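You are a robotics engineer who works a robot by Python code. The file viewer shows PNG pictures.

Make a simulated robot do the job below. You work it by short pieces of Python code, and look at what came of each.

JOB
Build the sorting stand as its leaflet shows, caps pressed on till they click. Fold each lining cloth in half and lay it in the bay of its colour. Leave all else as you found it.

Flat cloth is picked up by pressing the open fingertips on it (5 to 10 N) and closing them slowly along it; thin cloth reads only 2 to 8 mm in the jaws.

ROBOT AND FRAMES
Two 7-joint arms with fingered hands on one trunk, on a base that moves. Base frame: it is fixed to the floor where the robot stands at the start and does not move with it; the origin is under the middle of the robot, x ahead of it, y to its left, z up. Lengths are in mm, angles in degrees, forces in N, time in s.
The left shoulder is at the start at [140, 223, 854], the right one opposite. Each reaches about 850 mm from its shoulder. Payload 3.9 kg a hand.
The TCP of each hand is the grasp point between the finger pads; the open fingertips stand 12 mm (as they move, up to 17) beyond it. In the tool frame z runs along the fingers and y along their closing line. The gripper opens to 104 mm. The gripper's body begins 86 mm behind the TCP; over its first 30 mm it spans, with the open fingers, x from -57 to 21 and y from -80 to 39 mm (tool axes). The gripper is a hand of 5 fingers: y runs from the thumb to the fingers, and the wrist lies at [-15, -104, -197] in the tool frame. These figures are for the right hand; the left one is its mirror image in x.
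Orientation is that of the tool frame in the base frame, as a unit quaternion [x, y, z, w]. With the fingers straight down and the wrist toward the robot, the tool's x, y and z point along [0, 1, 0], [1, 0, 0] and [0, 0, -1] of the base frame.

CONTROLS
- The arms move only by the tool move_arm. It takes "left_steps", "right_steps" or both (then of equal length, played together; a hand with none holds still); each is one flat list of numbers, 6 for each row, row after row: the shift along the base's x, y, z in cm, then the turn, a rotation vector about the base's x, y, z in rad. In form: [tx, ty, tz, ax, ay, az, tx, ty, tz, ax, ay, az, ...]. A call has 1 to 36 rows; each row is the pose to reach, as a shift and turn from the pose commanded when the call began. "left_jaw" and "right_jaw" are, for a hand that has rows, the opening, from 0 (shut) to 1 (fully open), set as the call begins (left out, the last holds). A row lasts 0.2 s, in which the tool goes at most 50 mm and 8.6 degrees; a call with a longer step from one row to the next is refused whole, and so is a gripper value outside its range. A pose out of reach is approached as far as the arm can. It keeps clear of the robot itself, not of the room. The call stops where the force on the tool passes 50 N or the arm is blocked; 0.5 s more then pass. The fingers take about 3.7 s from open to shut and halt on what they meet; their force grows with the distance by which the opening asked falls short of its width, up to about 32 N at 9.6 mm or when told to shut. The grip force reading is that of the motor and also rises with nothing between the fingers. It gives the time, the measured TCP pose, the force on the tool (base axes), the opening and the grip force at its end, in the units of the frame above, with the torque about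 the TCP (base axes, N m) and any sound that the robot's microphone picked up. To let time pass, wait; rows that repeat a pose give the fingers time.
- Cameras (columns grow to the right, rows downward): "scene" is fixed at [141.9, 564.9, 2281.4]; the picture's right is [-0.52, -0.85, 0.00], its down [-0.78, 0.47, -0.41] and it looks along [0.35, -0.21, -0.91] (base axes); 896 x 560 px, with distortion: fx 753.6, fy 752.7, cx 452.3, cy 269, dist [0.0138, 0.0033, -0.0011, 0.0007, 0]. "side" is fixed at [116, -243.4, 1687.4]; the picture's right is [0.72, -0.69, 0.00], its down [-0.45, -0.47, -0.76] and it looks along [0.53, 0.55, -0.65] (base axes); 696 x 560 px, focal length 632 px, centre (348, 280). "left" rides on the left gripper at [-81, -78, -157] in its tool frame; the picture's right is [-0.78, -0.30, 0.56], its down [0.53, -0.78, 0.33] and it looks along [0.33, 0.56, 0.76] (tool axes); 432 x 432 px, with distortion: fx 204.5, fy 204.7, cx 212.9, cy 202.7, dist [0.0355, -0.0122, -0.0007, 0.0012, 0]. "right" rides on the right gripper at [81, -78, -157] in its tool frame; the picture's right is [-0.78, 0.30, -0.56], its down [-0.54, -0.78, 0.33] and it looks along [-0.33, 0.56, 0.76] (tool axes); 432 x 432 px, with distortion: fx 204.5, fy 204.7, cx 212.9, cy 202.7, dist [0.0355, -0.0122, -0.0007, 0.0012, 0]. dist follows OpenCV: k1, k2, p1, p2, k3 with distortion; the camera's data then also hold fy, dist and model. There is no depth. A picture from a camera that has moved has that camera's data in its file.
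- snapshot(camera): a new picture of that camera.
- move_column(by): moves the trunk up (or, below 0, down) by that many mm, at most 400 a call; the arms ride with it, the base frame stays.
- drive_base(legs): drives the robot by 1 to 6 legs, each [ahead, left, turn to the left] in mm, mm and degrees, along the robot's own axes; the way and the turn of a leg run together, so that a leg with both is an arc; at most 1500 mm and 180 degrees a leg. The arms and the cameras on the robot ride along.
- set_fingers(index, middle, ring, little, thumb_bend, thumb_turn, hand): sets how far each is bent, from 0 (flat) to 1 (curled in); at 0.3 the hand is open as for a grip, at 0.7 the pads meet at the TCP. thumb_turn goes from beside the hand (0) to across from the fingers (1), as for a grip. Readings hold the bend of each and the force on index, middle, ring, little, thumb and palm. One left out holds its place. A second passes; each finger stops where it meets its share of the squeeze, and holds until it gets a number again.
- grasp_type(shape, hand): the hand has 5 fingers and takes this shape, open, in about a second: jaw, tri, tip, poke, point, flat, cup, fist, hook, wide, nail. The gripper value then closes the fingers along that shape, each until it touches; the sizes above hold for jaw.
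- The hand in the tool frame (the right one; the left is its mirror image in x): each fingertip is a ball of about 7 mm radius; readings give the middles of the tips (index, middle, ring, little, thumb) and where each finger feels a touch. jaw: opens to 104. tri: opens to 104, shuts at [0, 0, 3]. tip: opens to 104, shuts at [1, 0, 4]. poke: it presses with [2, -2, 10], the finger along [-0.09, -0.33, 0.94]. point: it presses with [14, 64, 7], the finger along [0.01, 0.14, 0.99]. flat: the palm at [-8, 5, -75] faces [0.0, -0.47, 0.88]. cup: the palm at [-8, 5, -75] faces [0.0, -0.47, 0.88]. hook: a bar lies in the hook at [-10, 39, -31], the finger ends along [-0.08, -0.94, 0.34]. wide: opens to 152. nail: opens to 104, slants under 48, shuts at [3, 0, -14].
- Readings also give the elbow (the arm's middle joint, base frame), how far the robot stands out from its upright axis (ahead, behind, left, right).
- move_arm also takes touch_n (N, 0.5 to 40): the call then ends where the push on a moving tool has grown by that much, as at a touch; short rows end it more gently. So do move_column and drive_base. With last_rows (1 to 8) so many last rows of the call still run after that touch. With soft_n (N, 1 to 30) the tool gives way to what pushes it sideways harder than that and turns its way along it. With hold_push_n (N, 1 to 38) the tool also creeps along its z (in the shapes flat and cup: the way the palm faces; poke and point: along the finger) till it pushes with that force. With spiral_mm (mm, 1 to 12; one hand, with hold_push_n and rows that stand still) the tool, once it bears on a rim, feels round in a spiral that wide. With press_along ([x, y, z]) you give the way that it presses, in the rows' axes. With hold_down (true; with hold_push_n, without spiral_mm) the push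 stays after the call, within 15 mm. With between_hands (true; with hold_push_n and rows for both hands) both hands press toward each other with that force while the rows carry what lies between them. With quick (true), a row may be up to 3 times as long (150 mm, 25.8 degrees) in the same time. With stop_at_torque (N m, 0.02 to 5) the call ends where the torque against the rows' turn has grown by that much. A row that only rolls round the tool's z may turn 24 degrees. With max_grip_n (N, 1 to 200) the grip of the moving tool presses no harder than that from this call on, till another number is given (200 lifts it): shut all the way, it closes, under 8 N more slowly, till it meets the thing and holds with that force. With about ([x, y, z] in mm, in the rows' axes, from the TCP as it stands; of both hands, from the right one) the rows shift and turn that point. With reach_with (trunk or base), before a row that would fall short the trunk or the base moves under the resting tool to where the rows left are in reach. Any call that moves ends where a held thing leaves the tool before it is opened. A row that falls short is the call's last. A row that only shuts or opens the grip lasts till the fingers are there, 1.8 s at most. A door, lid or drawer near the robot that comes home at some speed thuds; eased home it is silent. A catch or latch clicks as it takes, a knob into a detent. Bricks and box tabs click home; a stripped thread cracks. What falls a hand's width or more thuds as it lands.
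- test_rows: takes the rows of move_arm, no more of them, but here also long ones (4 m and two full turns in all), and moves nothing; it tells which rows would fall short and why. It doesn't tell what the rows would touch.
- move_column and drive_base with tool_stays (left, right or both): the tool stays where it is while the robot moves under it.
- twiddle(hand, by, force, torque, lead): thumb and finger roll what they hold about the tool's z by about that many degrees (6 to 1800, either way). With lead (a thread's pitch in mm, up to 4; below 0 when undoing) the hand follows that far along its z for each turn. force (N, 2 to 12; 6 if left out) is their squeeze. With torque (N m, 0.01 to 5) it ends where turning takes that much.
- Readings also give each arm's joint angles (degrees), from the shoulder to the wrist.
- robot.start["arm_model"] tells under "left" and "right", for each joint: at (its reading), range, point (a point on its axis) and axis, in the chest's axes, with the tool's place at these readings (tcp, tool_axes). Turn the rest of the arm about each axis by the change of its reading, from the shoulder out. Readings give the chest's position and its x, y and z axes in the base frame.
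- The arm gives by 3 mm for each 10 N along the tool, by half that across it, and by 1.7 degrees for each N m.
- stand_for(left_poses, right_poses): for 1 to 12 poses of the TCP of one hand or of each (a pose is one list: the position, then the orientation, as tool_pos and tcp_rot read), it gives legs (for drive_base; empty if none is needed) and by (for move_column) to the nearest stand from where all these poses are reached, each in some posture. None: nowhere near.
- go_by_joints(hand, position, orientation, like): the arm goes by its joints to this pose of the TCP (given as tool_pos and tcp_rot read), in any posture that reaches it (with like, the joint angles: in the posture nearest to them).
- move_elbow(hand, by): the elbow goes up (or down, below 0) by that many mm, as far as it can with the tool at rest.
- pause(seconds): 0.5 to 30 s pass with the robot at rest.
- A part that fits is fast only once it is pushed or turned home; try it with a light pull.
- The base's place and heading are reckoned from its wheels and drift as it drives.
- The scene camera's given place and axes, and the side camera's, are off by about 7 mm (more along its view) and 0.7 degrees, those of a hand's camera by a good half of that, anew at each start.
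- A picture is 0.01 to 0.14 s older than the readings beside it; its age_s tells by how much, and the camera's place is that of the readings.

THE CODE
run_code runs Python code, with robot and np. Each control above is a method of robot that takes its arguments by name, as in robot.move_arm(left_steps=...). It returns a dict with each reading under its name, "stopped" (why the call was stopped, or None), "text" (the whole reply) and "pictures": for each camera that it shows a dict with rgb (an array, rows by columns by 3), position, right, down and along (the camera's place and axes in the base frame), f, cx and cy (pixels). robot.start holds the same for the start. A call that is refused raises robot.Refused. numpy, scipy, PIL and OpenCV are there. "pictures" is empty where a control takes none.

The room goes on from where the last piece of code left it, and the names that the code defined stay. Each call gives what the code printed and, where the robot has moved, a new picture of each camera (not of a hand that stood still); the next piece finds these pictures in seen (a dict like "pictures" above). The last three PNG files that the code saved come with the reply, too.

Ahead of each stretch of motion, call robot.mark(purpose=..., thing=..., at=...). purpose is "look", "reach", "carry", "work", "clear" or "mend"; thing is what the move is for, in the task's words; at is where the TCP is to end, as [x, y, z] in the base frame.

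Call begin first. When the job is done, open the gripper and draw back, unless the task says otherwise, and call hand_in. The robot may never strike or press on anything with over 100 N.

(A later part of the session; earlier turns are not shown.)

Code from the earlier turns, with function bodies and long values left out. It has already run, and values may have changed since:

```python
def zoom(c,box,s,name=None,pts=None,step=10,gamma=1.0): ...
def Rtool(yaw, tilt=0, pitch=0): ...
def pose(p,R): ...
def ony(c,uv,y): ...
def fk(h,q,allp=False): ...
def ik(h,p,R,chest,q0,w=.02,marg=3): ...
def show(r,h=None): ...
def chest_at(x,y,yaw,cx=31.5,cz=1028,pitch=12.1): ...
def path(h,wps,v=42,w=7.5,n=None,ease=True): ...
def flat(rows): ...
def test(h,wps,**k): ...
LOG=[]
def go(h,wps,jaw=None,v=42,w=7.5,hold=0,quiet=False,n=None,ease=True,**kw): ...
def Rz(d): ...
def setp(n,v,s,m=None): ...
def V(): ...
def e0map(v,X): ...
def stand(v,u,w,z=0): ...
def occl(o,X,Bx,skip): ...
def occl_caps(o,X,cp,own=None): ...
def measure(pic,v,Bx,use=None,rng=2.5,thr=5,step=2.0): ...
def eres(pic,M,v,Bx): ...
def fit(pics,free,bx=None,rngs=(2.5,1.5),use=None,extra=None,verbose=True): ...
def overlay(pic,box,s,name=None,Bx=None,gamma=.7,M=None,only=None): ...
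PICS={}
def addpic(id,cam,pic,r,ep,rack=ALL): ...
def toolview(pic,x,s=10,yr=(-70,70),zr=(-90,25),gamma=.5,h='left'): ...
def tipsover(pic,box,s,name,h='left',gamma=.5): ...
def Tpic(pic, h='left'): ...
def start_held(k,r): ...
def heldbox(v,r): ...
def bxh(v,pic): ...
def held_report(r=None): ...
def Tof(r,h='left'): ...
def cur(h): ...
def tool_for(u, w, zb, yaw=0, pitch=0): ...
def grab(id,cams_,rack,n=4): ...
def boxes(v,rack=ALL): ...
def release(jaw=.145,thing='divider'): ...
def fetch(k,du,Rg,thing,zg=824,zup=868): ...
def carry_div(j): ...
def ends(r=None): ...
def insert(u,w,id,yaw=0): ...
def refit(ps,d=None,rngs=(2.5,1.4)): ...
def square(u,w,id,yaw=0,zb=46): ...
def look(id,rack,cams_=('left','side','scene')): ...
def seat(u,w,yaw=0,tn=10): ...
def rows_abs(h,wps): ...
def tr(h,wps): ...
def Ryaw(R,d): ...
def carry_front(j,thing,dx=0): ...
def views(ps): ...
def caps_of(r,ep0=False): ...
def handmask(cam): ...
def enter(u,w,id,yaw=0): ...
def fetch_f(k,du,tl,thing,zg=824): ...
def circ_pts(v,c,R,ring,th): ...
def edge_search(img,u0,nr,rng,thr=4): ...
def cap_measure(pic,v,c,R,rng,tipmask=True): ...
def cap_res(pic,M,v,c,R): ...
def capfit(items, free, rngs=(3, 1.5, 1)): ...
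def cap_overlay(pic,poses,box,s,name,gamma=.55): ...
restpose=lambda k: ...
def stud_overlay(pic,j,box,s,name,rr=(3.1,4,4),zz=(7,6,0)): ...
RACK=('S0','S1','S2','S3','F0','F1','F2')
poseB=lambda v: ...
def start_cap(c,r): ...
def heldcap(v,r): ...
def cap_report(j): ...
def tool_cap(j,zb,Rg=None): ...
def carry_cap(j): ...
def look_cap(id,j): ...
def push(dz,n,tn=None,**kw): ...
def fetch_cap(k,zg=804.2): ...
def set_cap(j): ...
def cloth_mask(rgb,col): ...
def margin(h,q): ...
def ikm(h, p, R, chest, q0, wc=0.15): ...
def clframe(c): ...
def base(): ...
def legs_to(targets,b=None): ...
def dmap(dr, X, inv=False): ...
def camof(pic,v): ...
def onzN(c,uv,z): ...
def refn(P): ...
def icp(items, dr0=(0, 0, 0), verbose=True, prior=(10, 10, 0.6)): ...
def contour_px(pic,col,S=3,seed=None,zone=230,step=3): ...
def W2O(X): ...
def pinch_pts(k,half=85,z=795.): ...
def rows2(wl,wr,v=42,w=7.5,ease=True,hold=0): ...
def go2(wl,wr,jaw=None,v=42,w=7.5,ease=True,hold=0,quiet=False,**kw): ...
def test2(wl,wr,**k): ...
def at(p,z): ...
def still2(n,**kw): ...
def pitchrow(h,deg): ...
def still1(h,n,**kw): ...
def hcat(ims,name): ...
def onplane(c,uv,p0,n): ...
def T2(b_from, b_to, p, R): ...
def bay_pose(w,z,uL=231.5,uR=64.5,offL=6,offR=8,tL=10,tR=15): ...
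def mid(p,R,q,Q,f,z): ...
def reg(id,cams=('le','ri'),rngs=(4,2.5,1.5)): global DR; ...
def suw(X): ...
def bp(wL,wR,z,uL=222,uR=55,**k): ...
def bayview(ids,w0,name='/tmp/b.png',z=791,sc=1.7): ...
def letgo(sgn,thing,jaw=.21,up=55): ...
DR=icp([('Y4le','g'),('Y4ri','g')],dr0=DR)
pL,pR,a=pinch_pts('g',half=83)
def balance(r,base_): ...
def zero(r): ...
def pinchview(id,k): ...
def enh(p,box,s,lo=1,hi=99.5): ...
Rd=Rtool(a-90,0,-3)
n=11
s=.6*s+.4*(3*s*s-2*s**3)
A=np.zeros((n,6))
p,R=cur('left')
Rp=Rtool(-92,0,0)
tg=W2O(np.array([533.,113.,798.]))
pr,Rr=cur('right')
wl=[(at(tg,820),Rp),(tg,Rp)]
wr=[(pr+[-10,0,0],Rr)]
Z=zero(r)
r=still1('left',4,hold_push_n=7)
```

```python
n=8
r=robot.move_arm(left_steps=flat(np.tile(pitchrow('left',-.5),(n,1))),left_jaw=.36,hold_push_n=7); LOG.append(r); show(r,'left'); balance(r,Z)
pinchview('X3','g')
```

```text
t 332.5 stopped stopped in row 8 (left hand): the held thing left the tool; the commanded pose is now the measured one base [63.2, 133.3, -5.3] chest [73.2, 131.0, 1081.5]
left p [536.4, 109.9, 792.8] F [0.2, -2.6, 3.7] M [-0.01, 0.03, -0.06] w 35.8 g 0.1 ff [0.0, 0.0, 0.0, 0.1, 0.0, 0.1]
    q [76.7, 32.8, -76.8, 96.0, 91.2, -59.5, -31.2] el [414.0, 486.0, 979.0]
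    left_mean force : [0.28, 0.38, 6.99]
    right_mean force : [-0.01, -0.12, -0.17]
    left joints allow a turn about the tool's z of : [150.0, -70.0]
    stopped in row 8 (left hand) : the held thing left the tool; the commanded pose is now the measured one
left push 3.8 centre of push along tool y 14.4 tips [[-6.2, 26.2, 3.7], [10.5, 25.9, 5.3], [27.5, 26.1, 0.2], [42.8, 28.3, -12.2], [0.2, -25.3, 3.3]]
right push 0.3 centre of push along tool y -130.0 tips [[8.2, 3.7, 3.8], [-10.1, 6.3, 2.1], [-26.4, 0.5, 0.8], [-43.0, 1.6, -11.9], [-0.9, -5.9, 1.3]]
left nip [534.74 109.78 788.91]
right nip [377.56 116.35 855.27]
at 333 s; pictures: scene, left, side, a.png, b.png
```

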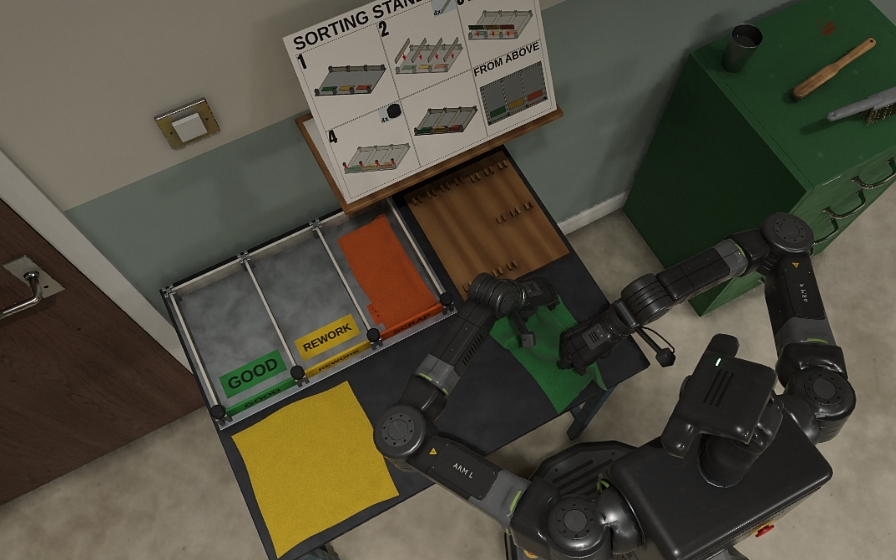

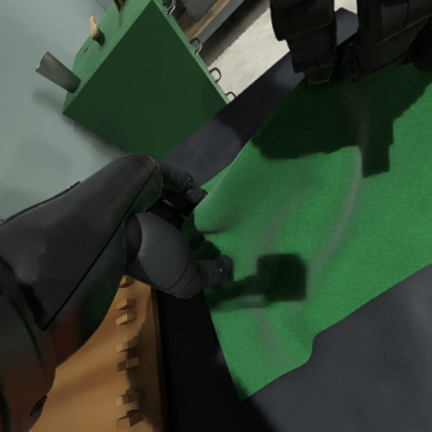

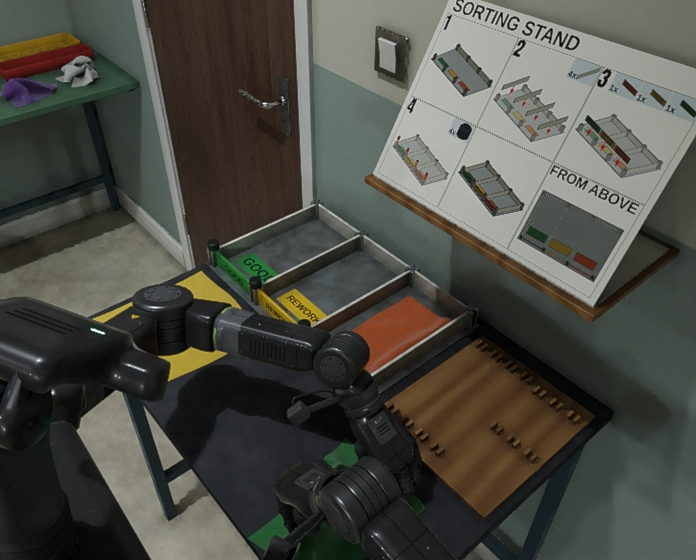

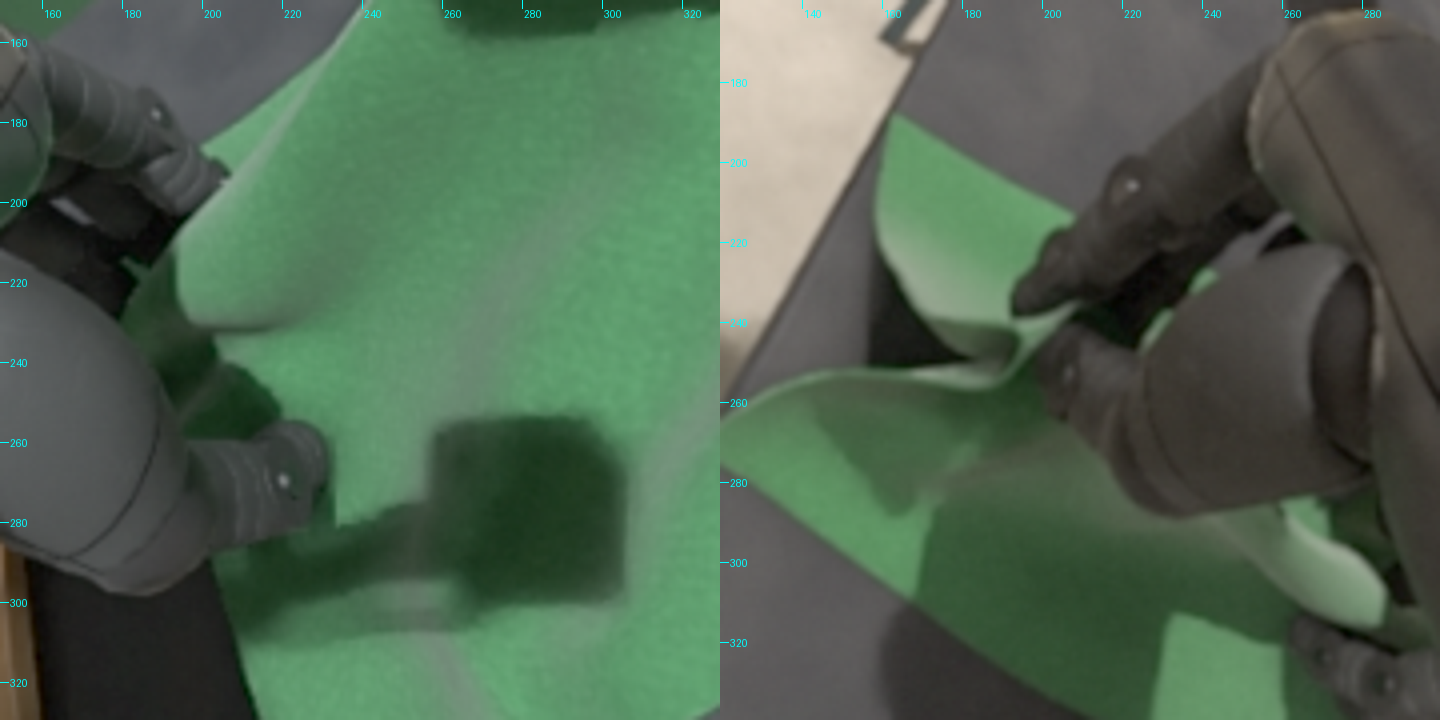

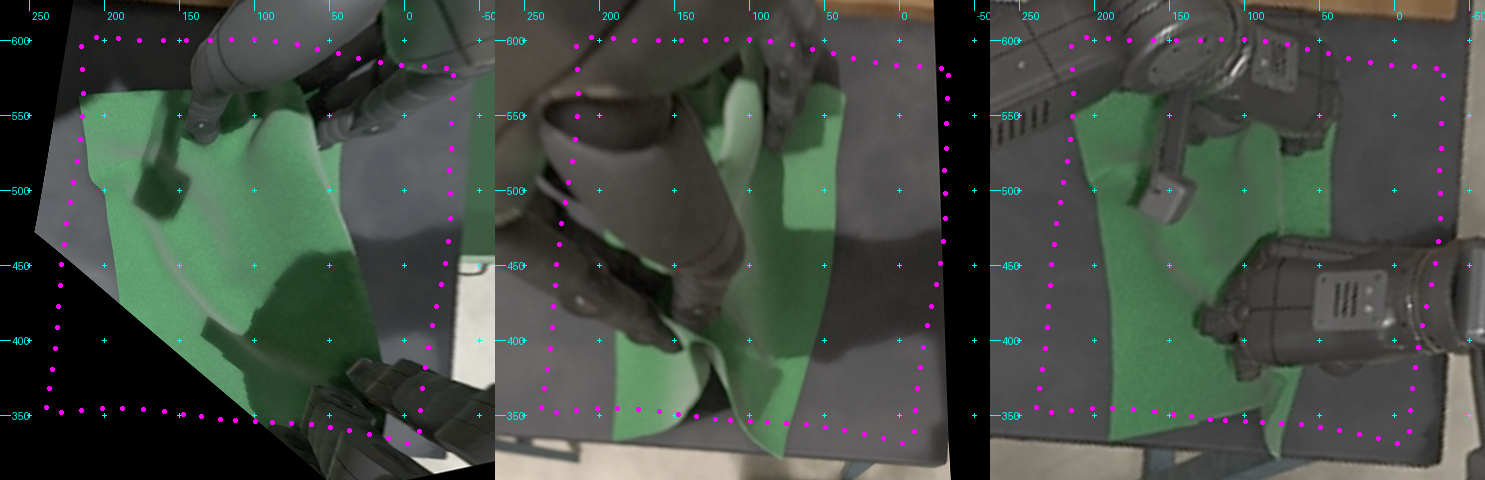

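```python
n=13; A=np.tile(pitchrow('left',-.3),(n,1)); A[:,1]=-np.minimum(np.arange(1,n+1)/10,1)*.4
r=still1('left',2,hold_push_n=8)
r=robot.move_arm(left_steps=flat(A),left_jaw=1,hold_push_n=8); LOG.append(r); show(r,'left'); balance(r,Z)
pinchview('X4','g')
```

```text
t 333.4 stopped None base [63.2, 133.4, -5.3] chest [72.7, 131.2, 1081.6]
left p [536.5, 109.6, 792.3] F [-0.5, -2.2, 7.5] M [0.18, 0.03, 0.0] w 37.6 g 0.0 ff [0.0, 0.1, 0.0, 0.1, 0.0, 0.1]
    q [76.7, 32.6, -76.9, 95.8, 91.0, -59.6, -31.0] el [414.0, 485.0, 979.0]
    left_mean force : [-0.15, -2.16, 5.89]
    right_mean force : [-0.1, 0.06, 0.07]
    left joints allow a turn about the tool's z of : [150.0, -70.0]
t 336.3 stopped None base [63.2, 133.4, -5.3] chest [72.6, 131.6, 1081.6]
left p [537.1, 107.1, 790.7] F [0.2, 0.1, 9.7] M [0.17, 0.02, -0.06] w 102.7 g 0.0 ff [0.0, 0.1, 0.0, 0.0, 0.2, 0.1]
    q [76.3, 32.4, -76.8, 95.7, 90.6, -59.0, -31.1] el [414.0, 484.0, 977.0]
    left_mean force : [0.42, 0.6, 9.09]
    right_mean force : [-0.19, 0.03, 0.08]
    left joints allow a turn about the tool's z of : [150.0, -60.0]
left push 9.8 centre of push along tool y -10.0 tips [[-5.3, 57.2, 3.1], [10.6, 58.4, 3.6], [28.5, 59.8, 0.8], [43.0, 53.6, -17.0], [-0.4, -59.2, 2.3]]
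right push 0.4 centre of push along tool y -102.7 tips [[8.2, 3.7, 3.8], [-10.1, 6.3, 2.1], [-26.4, 0.5, 0.8], [-43.0, 1.6, -11.9], [-0.9, -5.9, 1.3]]
left nip [535.46 108.06 787.87]
right nip [377.56 117.15 855.57]
at 336 s; pictures: scene, left, side, a.png, b.png
```

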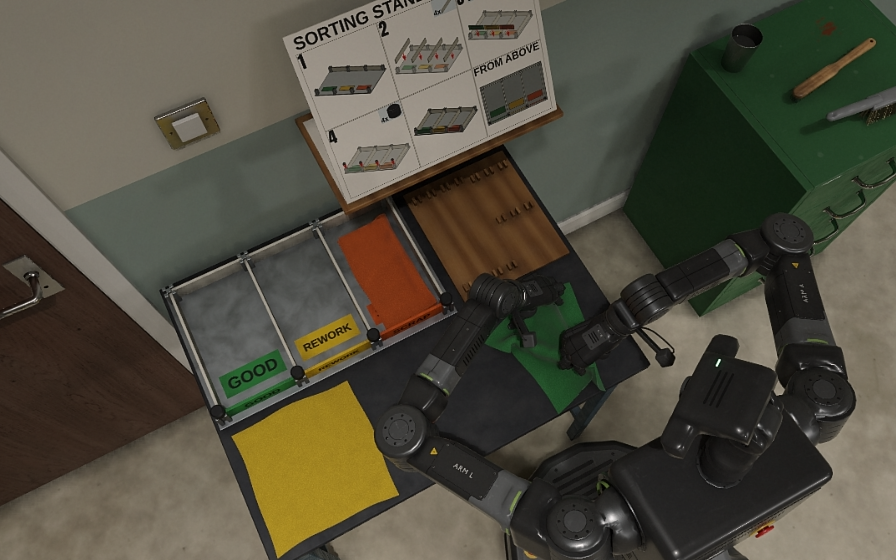

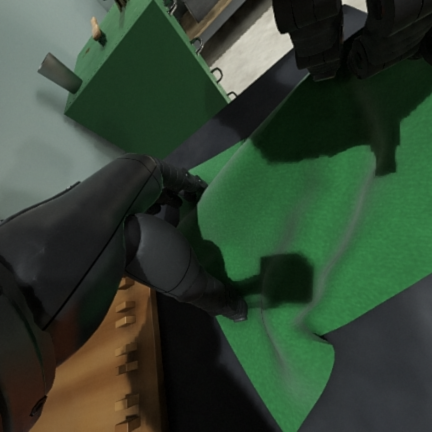

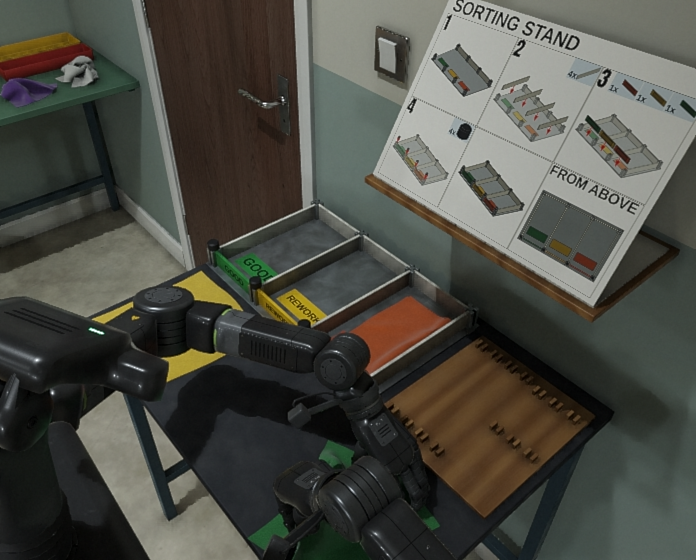

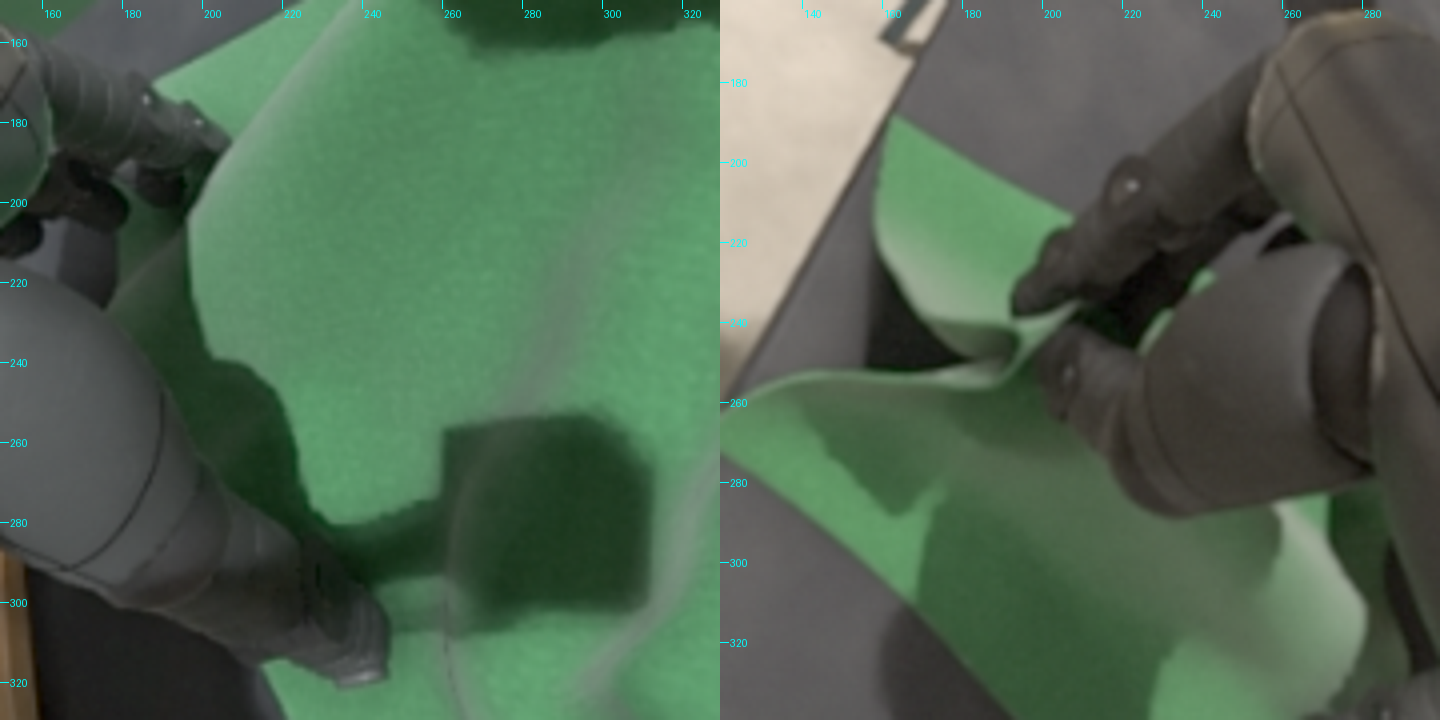

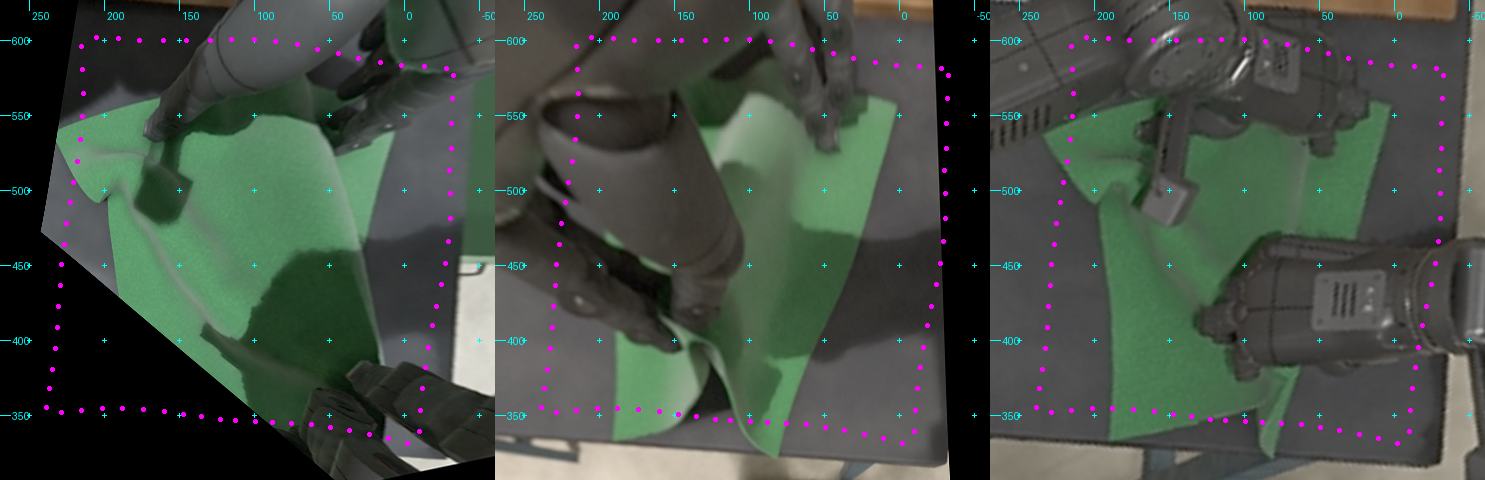

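```python
p,R=cur('left'); Rp=Rtool(-90,0,-.1); tg=W2O(np.array([531.,116.,796.]))
r=go('left',[(p+[-1,2,17],Rp)],n=2,quiet=True)
r=go('left',[(tg,Rp)],jaw=.56,n=8,ease=False); Z['left']=zero(r)['left']
r=still1('left',3,hold_push_n=8); balance(r,Z)
pinchview('X5','g')
```

```text
t 339.2 stopped None base [63.2, 133.4, -5.3] chest [73.5, 131.6, 1081.5]
left p [534.0, 116.4, 796.2] F [0.2, -0.5, 0.2] M [0.06, 0.02, -0.03] w 57.6 g 0.0 ff [0.0, 0.0, 0.0, 0.1, 0.1, 0.0]
    q [77.0, 33.9, -76.7, 98.0, 89.4, -60.0, -27.0] el [412.0, 491.0, 981.0]
    left joints allow a turn about the tool's z of : [150.0, -70.0]
t 340.0 stopped None base [63.2, 133.4, -5.3] chest [72.4, 131.6, 1081.7]
left p [534.0, 115.2, 792.1] F [0.3, -0.3, 9.0] M [0.2, 0.07, -0.07] w 57.6 g 0.0 ff [0.0, 0.0, 0.0, 0.0, 0.0, 0.0]
    q [76.5, 33.6, -76.8, 97.6, 89.0, -59.5, -27.5] el [412.0, 490.0, 979.0]
    left_mean force : [0.29, -0.49, 3.02]
    right_mean force : [-0.21, -0.06, -0.05]
    left joints allow a turn about the tool's z of : [150.0, -60.0]
left push 8.8 centre of push along tool y -15.7 tips [[-6.0, 36.2, 4.8], [10.7, 36.2, 4.0], [27.8, 36.8, 1.2], [42.9, 39.4, -12.0], [0.5, -36.9, 3.1]]
right push 0.3 centre of push along tool y -127.2 tips [[8.2, 3.7, 3.8], [-10.1, 6.3, 2.1], [-26.4, 0.5, 0.8], [-43.0, 1.6, -11.9], [-0.9, -5.9, 1.3]]
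left nip [532.61 115.91 788.35]
right nip [377.16 117.15 855.77]
at 340 s; pictures: scene, left, side, a.png, b.png
```

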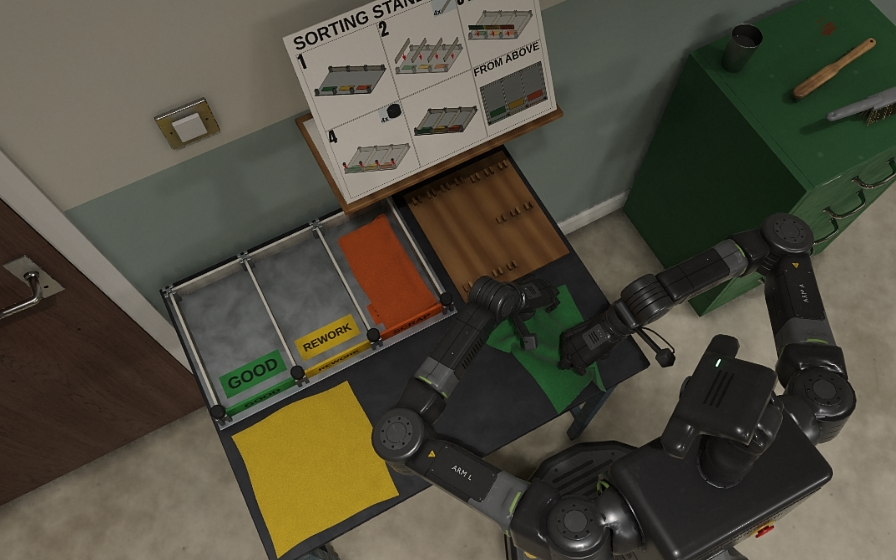

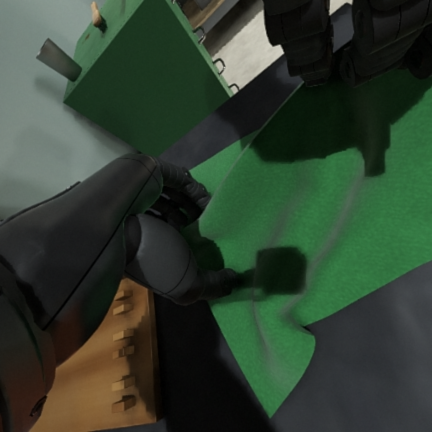

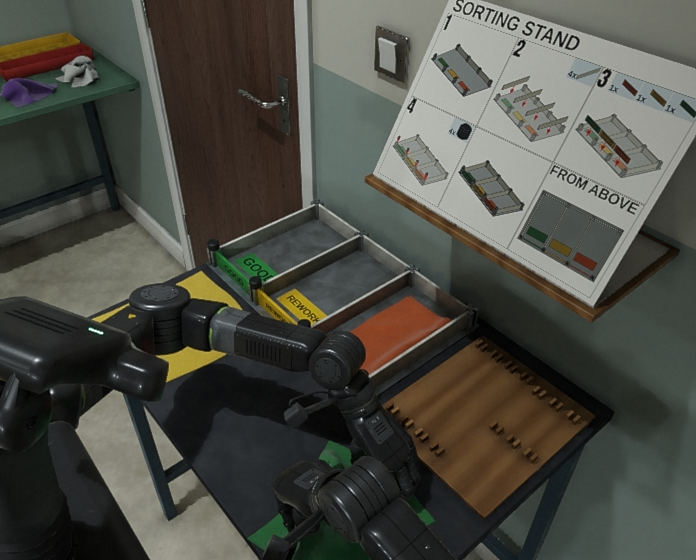

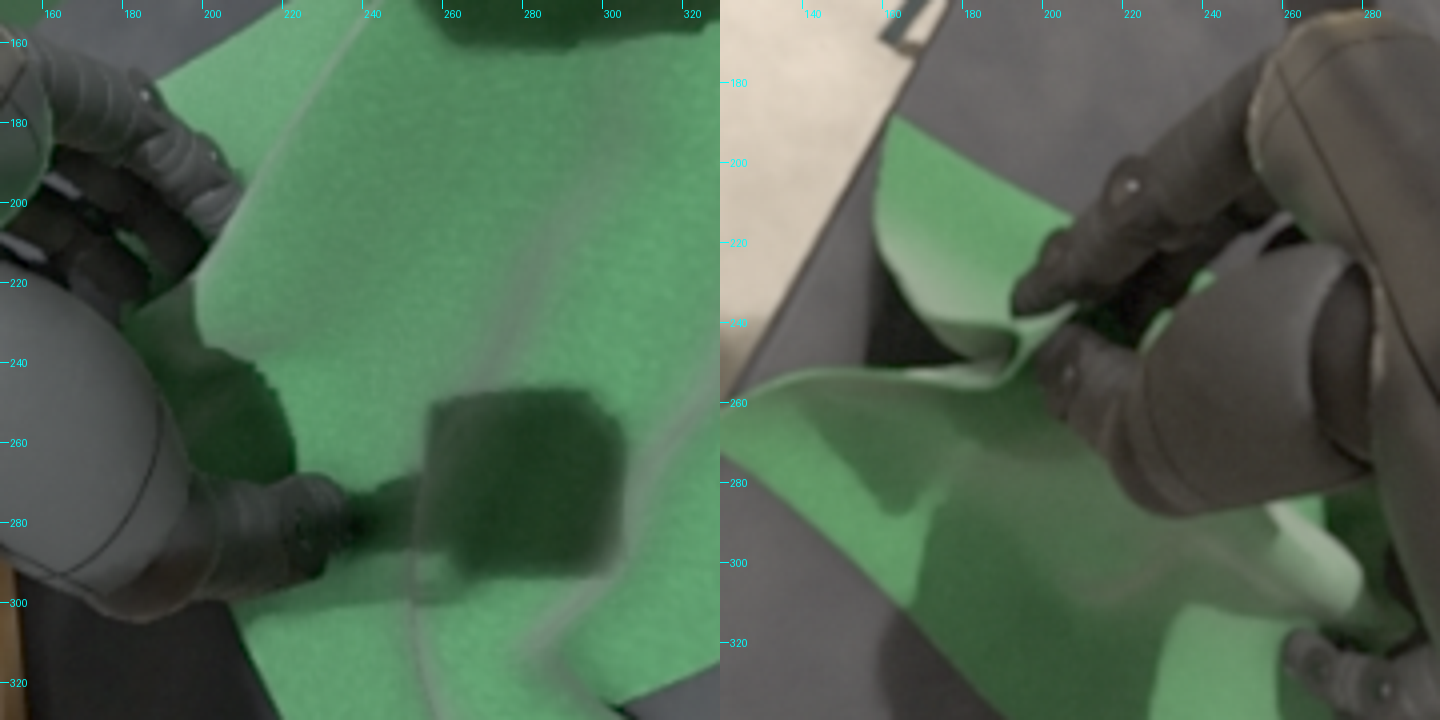

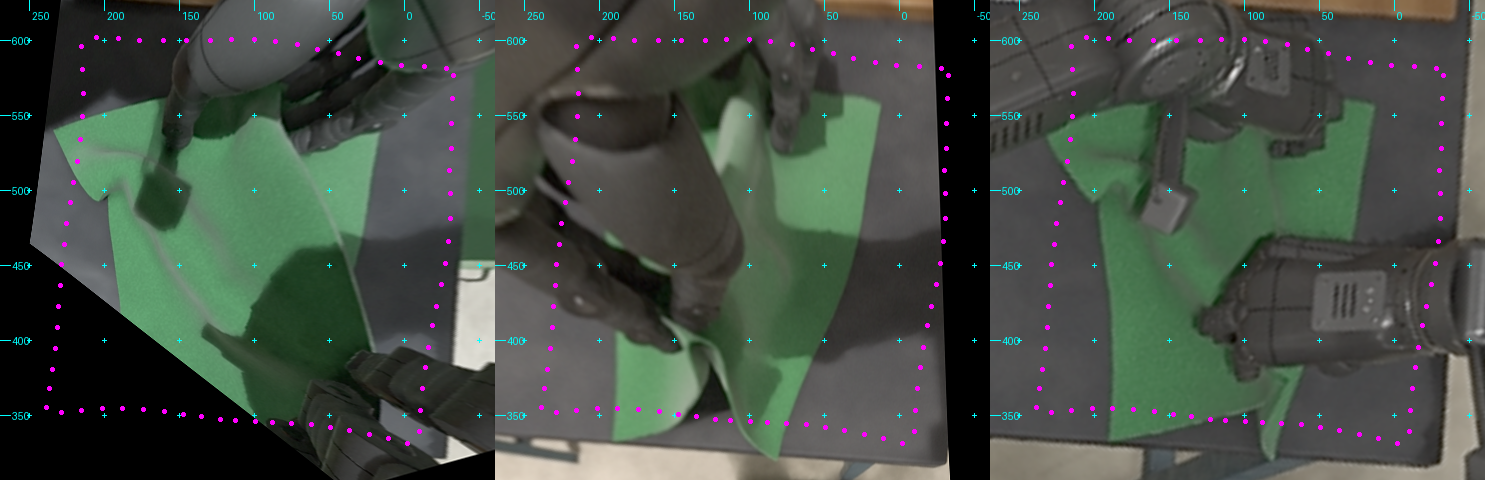

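```python
r=still1('left',11,hold_push_n=7,left_jaw=0); print(r['left_fingertips'])
pinchview('X6','g')
```

```text
t 344.4 stopped None base [63.2, 133.4, -5.3] chest [72.9, 131.0, 1081.5]
left p [534.1, 113.5, 793.1] F [0.5, -3.5, 7.6] M [-0.04, -0.01, -0.05] w 4.0 g 14.5 ff [0.0, 0.0, 0.0, 0.0, 0.0, 0.1]
    q [76.4, 33.6, -76.6, 97.7, 89.0, -59.5, -27.5] el [412.0, 490.0, 978.0]
    left_mean force : [0.04, -3.68, 7.11]
    right_mean force : [-0.06, -0.01, 0.01]
    left joints allow a turn about the tool's z of : [150.0, -60.0]
[[-5.4, 9.8, 3.7], [10.7, 5.4, 5.2], [28.2, 0.9, 0.9], [42.6, 2.9, -12.2], [-2.5, -6.2, 1.1]]
left nip [531.36 113.15 790.33]
right nip [377.75 116.65 855.47]
at 345 s; pictures: scene, left, side, a.png, b.png
```

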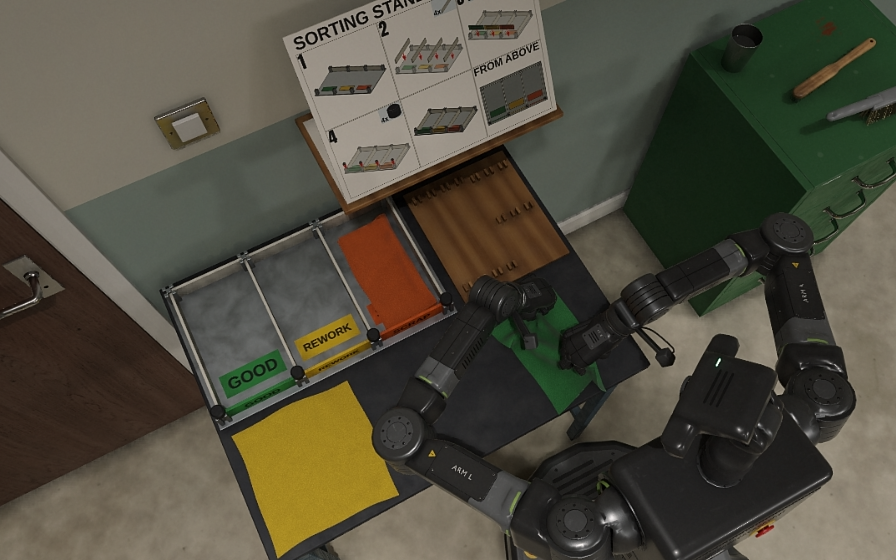

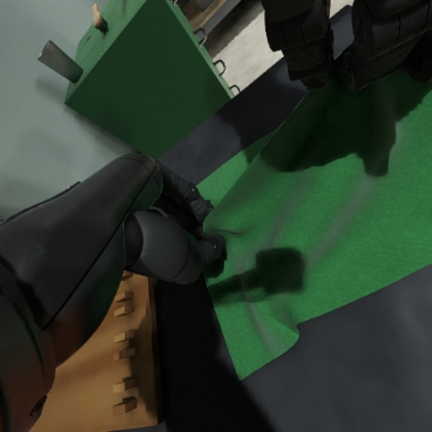

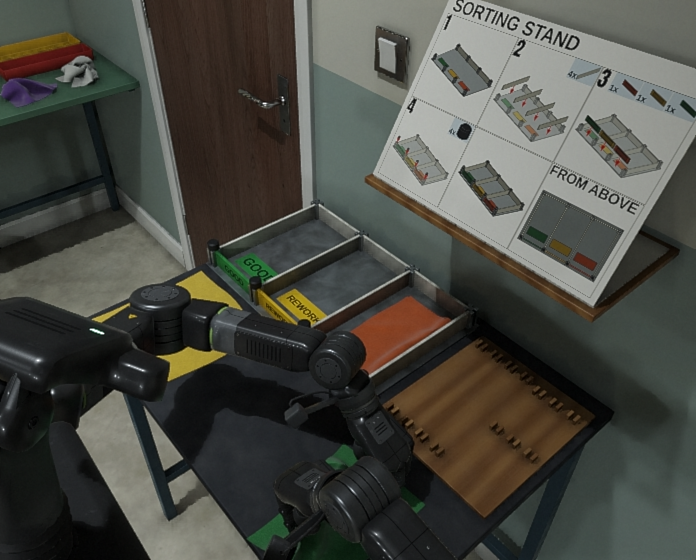

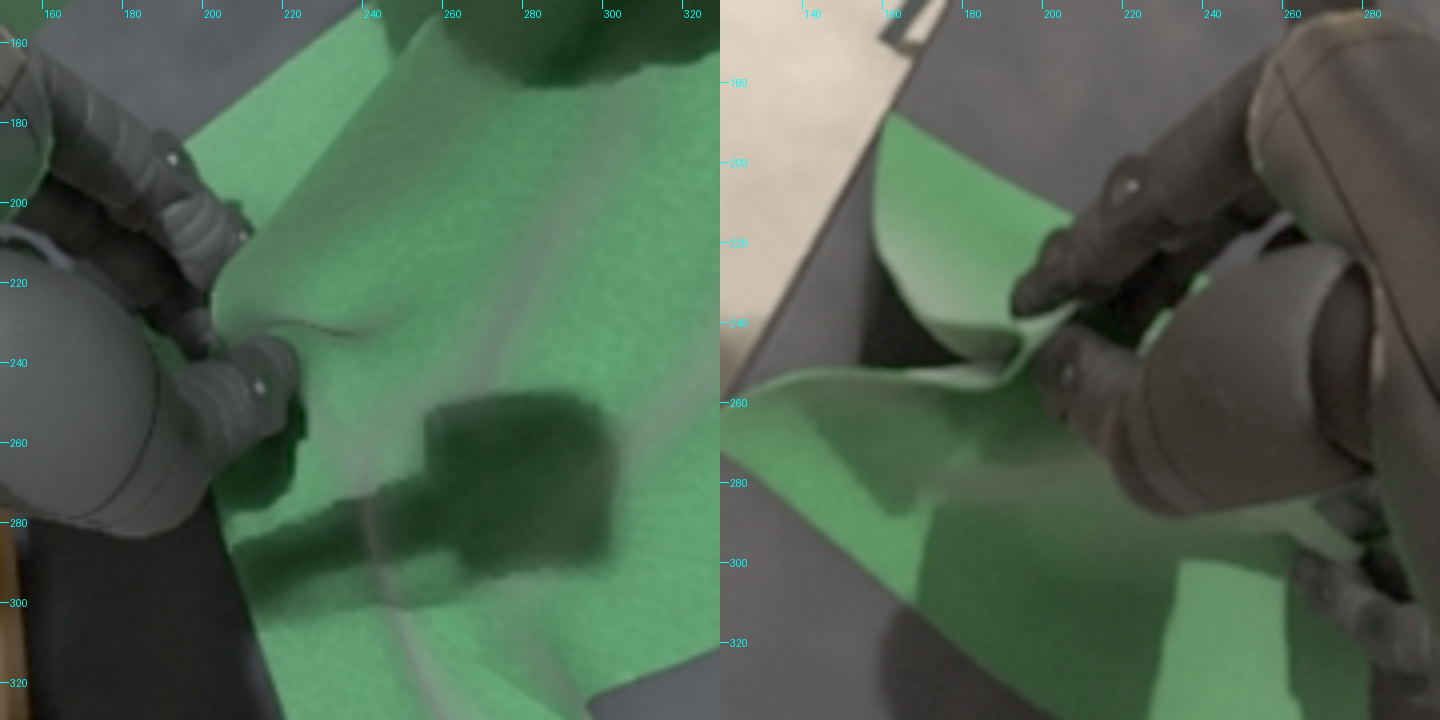

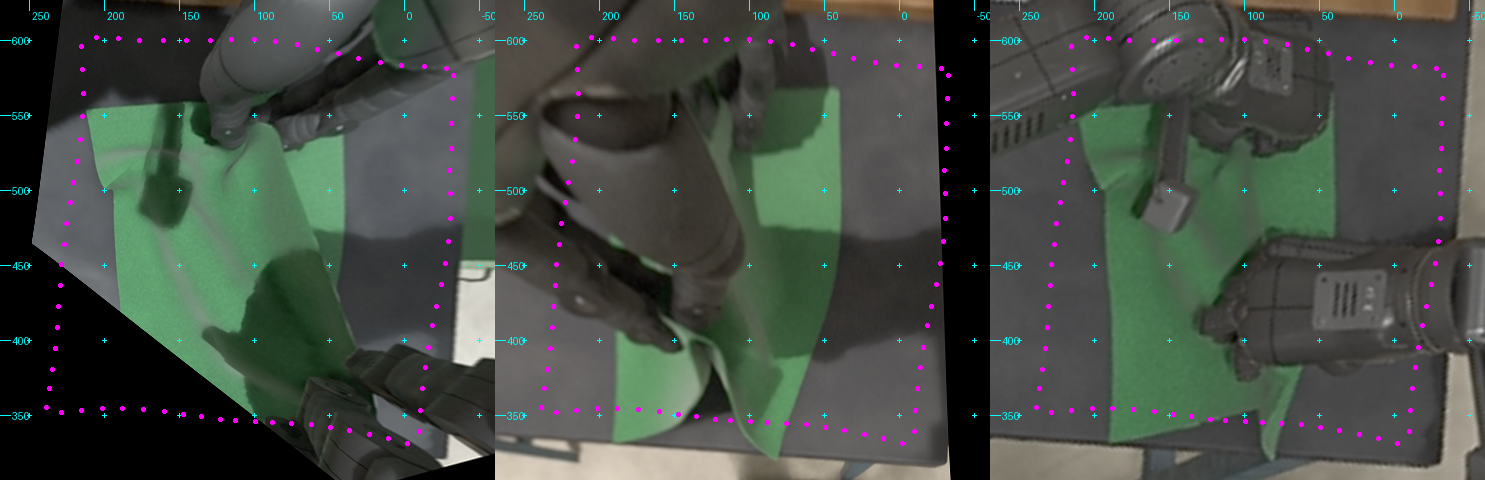

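```python
p,R=cur('left')
r=go('left',[(p+[0,1,4],R)],n=1,quiet=True)
r=go('left',[(np.array([p[0]-1,123.5,797.]),Rtool(-90,0,-.6))],jaw=.205,n=5); Z['left']=zero(r)['left']
r=still1('left',3,hold_push_n=8); balance(r,Z)
r=still1('left',7,hold_push_n=7,left_jaw=0); print(r['left_fingertips'])
pinchview('X7','g')
```

```text
t 346.6 stopped None base [63.2, 133.4, -5.3] chest [73.5, 131.6, 1081.5]
left p [533.1, 124.5, 795.6] F [0.0, -0.5, -0.1] M [0.06, -0.01, -0.01] w 22.6 g 0.1 ff [0.1, 0.0, 0.1, 0.1, 0.0, 0.0]
    q [76.3, 35.4, -76.2, 99.3, 88.9, -59.6, -27.0] el [407.0, 499.0, 980.0]
    left joints allow a turn about the tool's z of : [150.0, -70.0]
t 347.4 stopped None base [63.2, 133.4, -5.3] chest [72.3, 131.7, 1081.7]
left p [532.8, 124.8, 792.2] F [-0.3, 0.5, 9.6] M [0.17, 0.08, -0.05] w 23.0 g 0.0 ff [0.1, 0.0, 0.0, 0.0, 0.1, 0.0]
    q [75.8, 35.5, -76.2, 99.1, 88.7, -59.3, -27.5] el [406.0, 500.0, 978.0]
    left_mean force : [0.18, -0.15, 3.74]
    right_mean force : [-0.13, 0.0, 0.04]
    left joints allow a turn about the tool's z of : [150.0, -70.0]
left push 9.7 centre of push along tool y -10.3 tips [[-5.8, 18.0, 4.2], [11.1, 18.2, 4.3], [27.7, 17.7, -0.9], [42.7, 19.4, -11.8], [0.0, -18.5, 2.6]]
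right push 0.2 centre of push along tool y -90.4 tips [[8.2, 3.7, 3.8], [-10.1, 6.3, 2.1], [-26.4, 0.5, 0.8], [-43.0, 1.6, -11.9], [-0.9, -5.9, 1.3]]
t 350.0 stopped None base [63.2, 133.4, -5.3] chest [72.9, 131.3, 1081.5]
left p [533.4, 122.7, 791.8] F [0.7, -2.8, 7.1] M [0.03, -0.01, -0.08] w 7.2 g 14.8 ff [0.0, 0.0, 0.0, 0.1, 0.0, 0.1]
    q [75.7, 35.3, -76.1, 99.1, 88.6, -59.0, -27.6] el [406.0, 499.0, 977.0]
    left_mean force : [0.53, -2.73, 6.46]
    right_mean force : [-0.07, -0.04, 0.08]
    left joints allow a turn about the tool's z of : [150.0, -70.0]
[[-4.8, 8.5, 2.5], [10.6, 6.2, 4.5], [28.9, 2.8, 0.4], [43.1, 4.0, -12.1], [-0.4, -8.0, 1.0]]
left nip [531.85 123.38 789.56]
right nip [377.65 116.85 855.47]
at 350 s; pictures: scene, left, side, a.png, b.png
```

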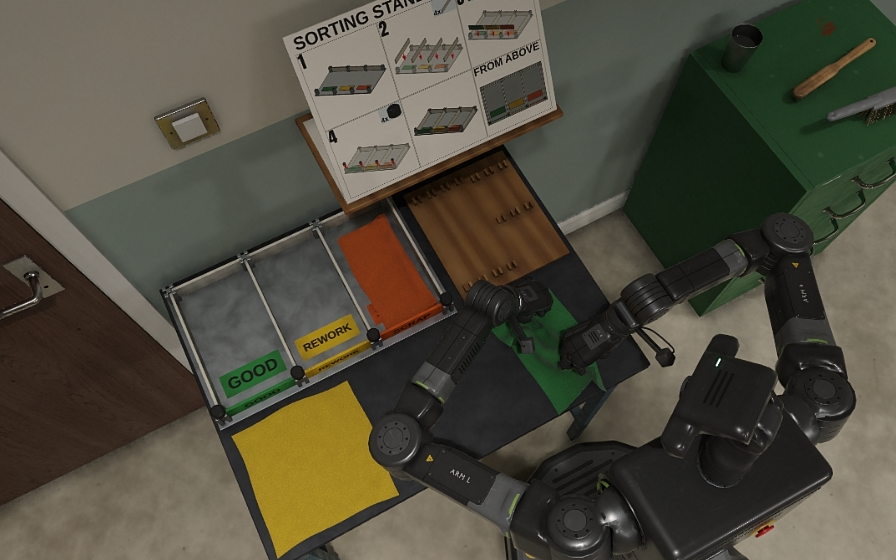

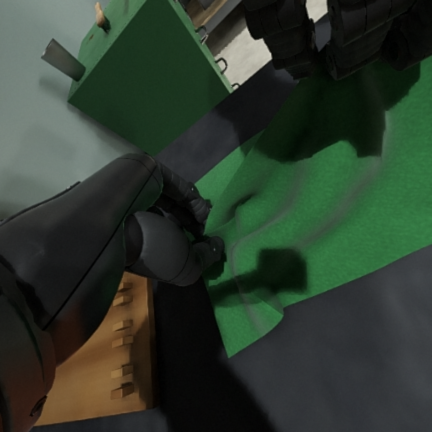

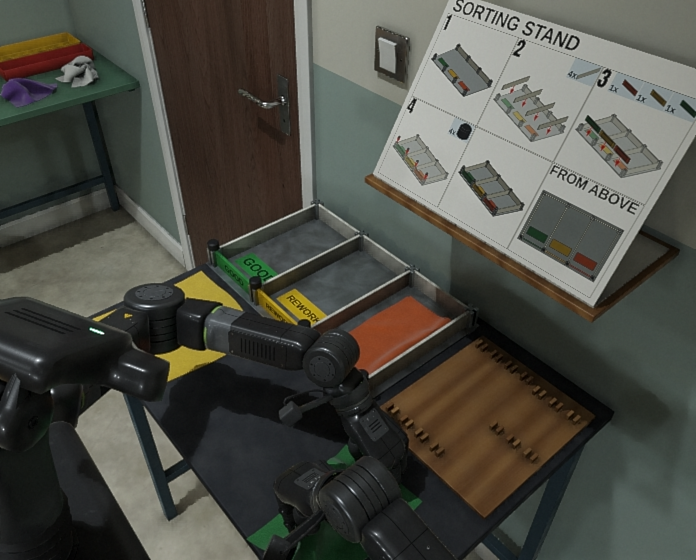

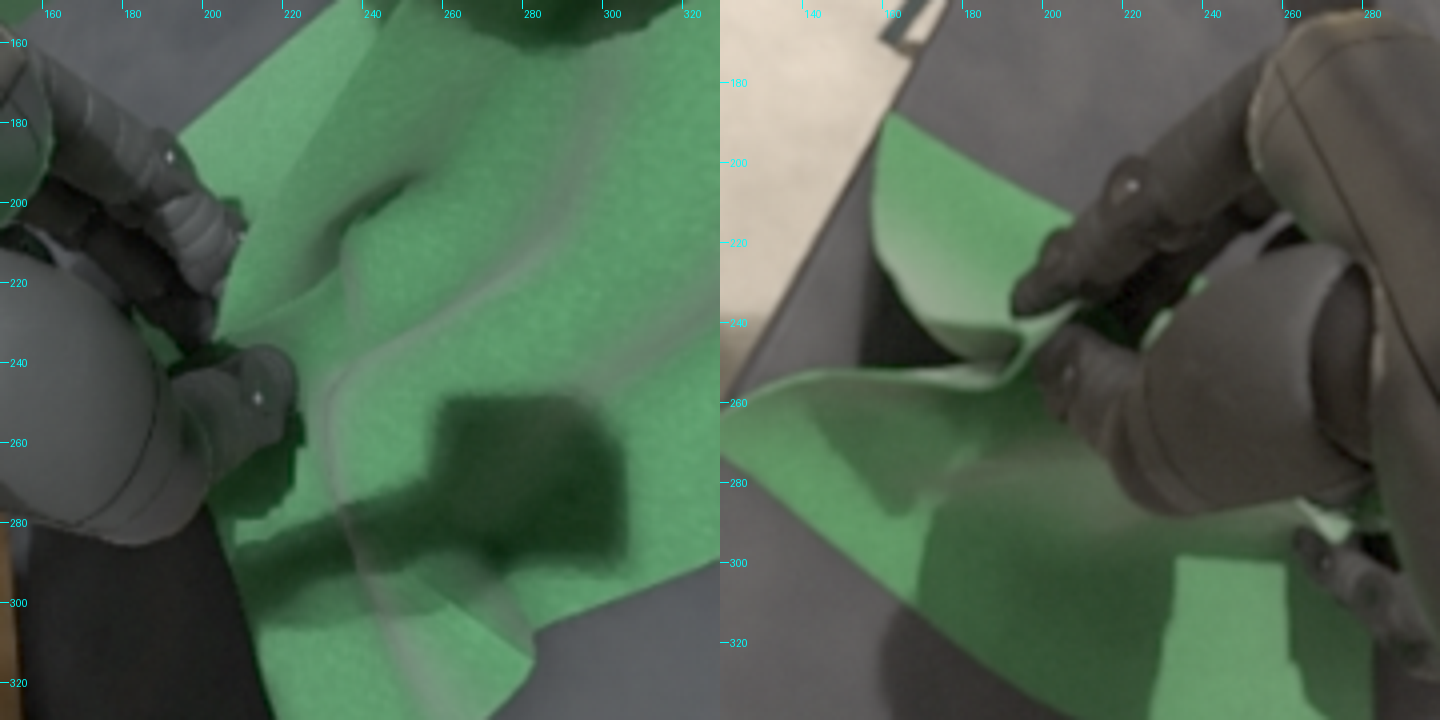

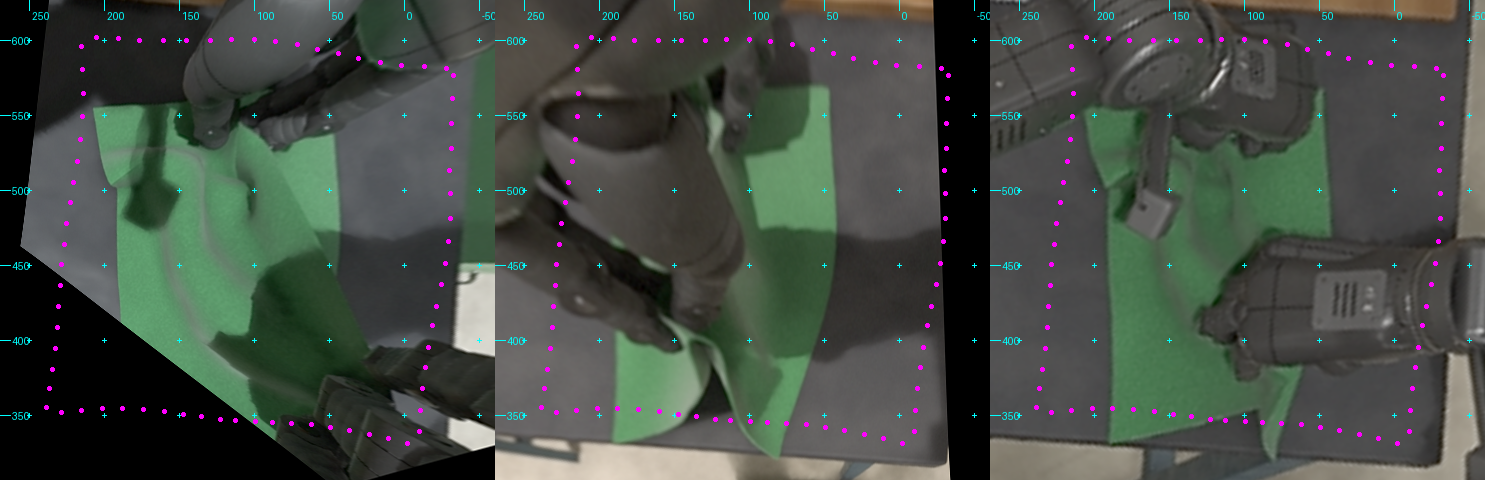

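```python
robot.mark(purpose='work',thing='green lining cloth',at=[548.,120.,940.])
zs=np.array([4,11,20,31,44,58,73,89,105,120,133,143,149,151.]); A=np.zeros((len(zs),6)); A[:,2]=zs/10; A[:,0]=np.clip(zs/60,0,1)*1.5; A[:,1]=-np.clip(zs/100,0,1)*.6
B=np.zeros_like(A); B[:,2]=np.maximum(0,zs-58)/10
r=robot.move_arm(left_steps=flat(A),right_steps=flat(B)); LOG.append(r); show(r); print(r['left_fingertips'],r['right_fingertips'])
pics=grab('X8',['left','right','scene','side'],RACK); setp('dr_X8',DR.copy(),[8,8,.5])
for c in ('le','ri'): PICS['X8'+c]['dr']='dr_X8'
hcat([zoom(PICS['X8le']['pic'],(170,110,432,330),3,None,step=20,gamma=.6),zoom(PICS['X8ri']['pic'],(90,190,320,380),3.4,None,step=20,gamma=.6)],'/tmp/a.png')
zoom(PICS['X8sc']['pic'],(500,250,640,410),5,'/tmp/b.png',step=10,gamma=.6);
```

```text
t 353.2 stopped None base [63.2, 133.4, -5.3] chest [74.0, 131.5, 1080.9]
left p [548.5, 118.3, 939.1] F [-0.1, -0.5, -0.3] M [0.05, -0.01, -0.03] w 0.0 g 15.2 ff [0.0, 0.0, 0.0, 0.2, 0.0, 0.0]
    q [90.5, 32.4, -68.9, 96.3, 99.3, -72.9, -22.3] el [431.0, 483.0, 1047.0]
right p [380.1, 117.1, 950.1] F [-0.3, 0.1, -0.2] M [0.02, -0.05, -0.02] w 1.9 g 14.5 ff [0.0, 0.0, 0.0, 0.0, 0.1, 0.1]
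    q [93.1, 32.2, -69.9, 126.7, 94.3, -69.3, 5.3] el [362.0, -278.0, 1060.0]
    left joints allow a turn about the tool's z of : [140.0, -210.0]
    right joints allow a turn about the tool's z of : [180.0, -180.0]
[[-7.5, 7.0, 3.8], [11.0, 3.9, 5.5], [27.5, -0.2, 0.1], [42.8, 0.8, -11.8], [-1.0, -9.0, 1.7]] [[8.2, 3.7, 3.8], [-10.1, 6.3, 2.1], [-26.4, 0.5, 0.8], [-43.0, 1.6, -11.9], [-2.2, -6.1, 1.0]]
at 354 s; pictures: scene, right, left, side, a.png, b.png
```

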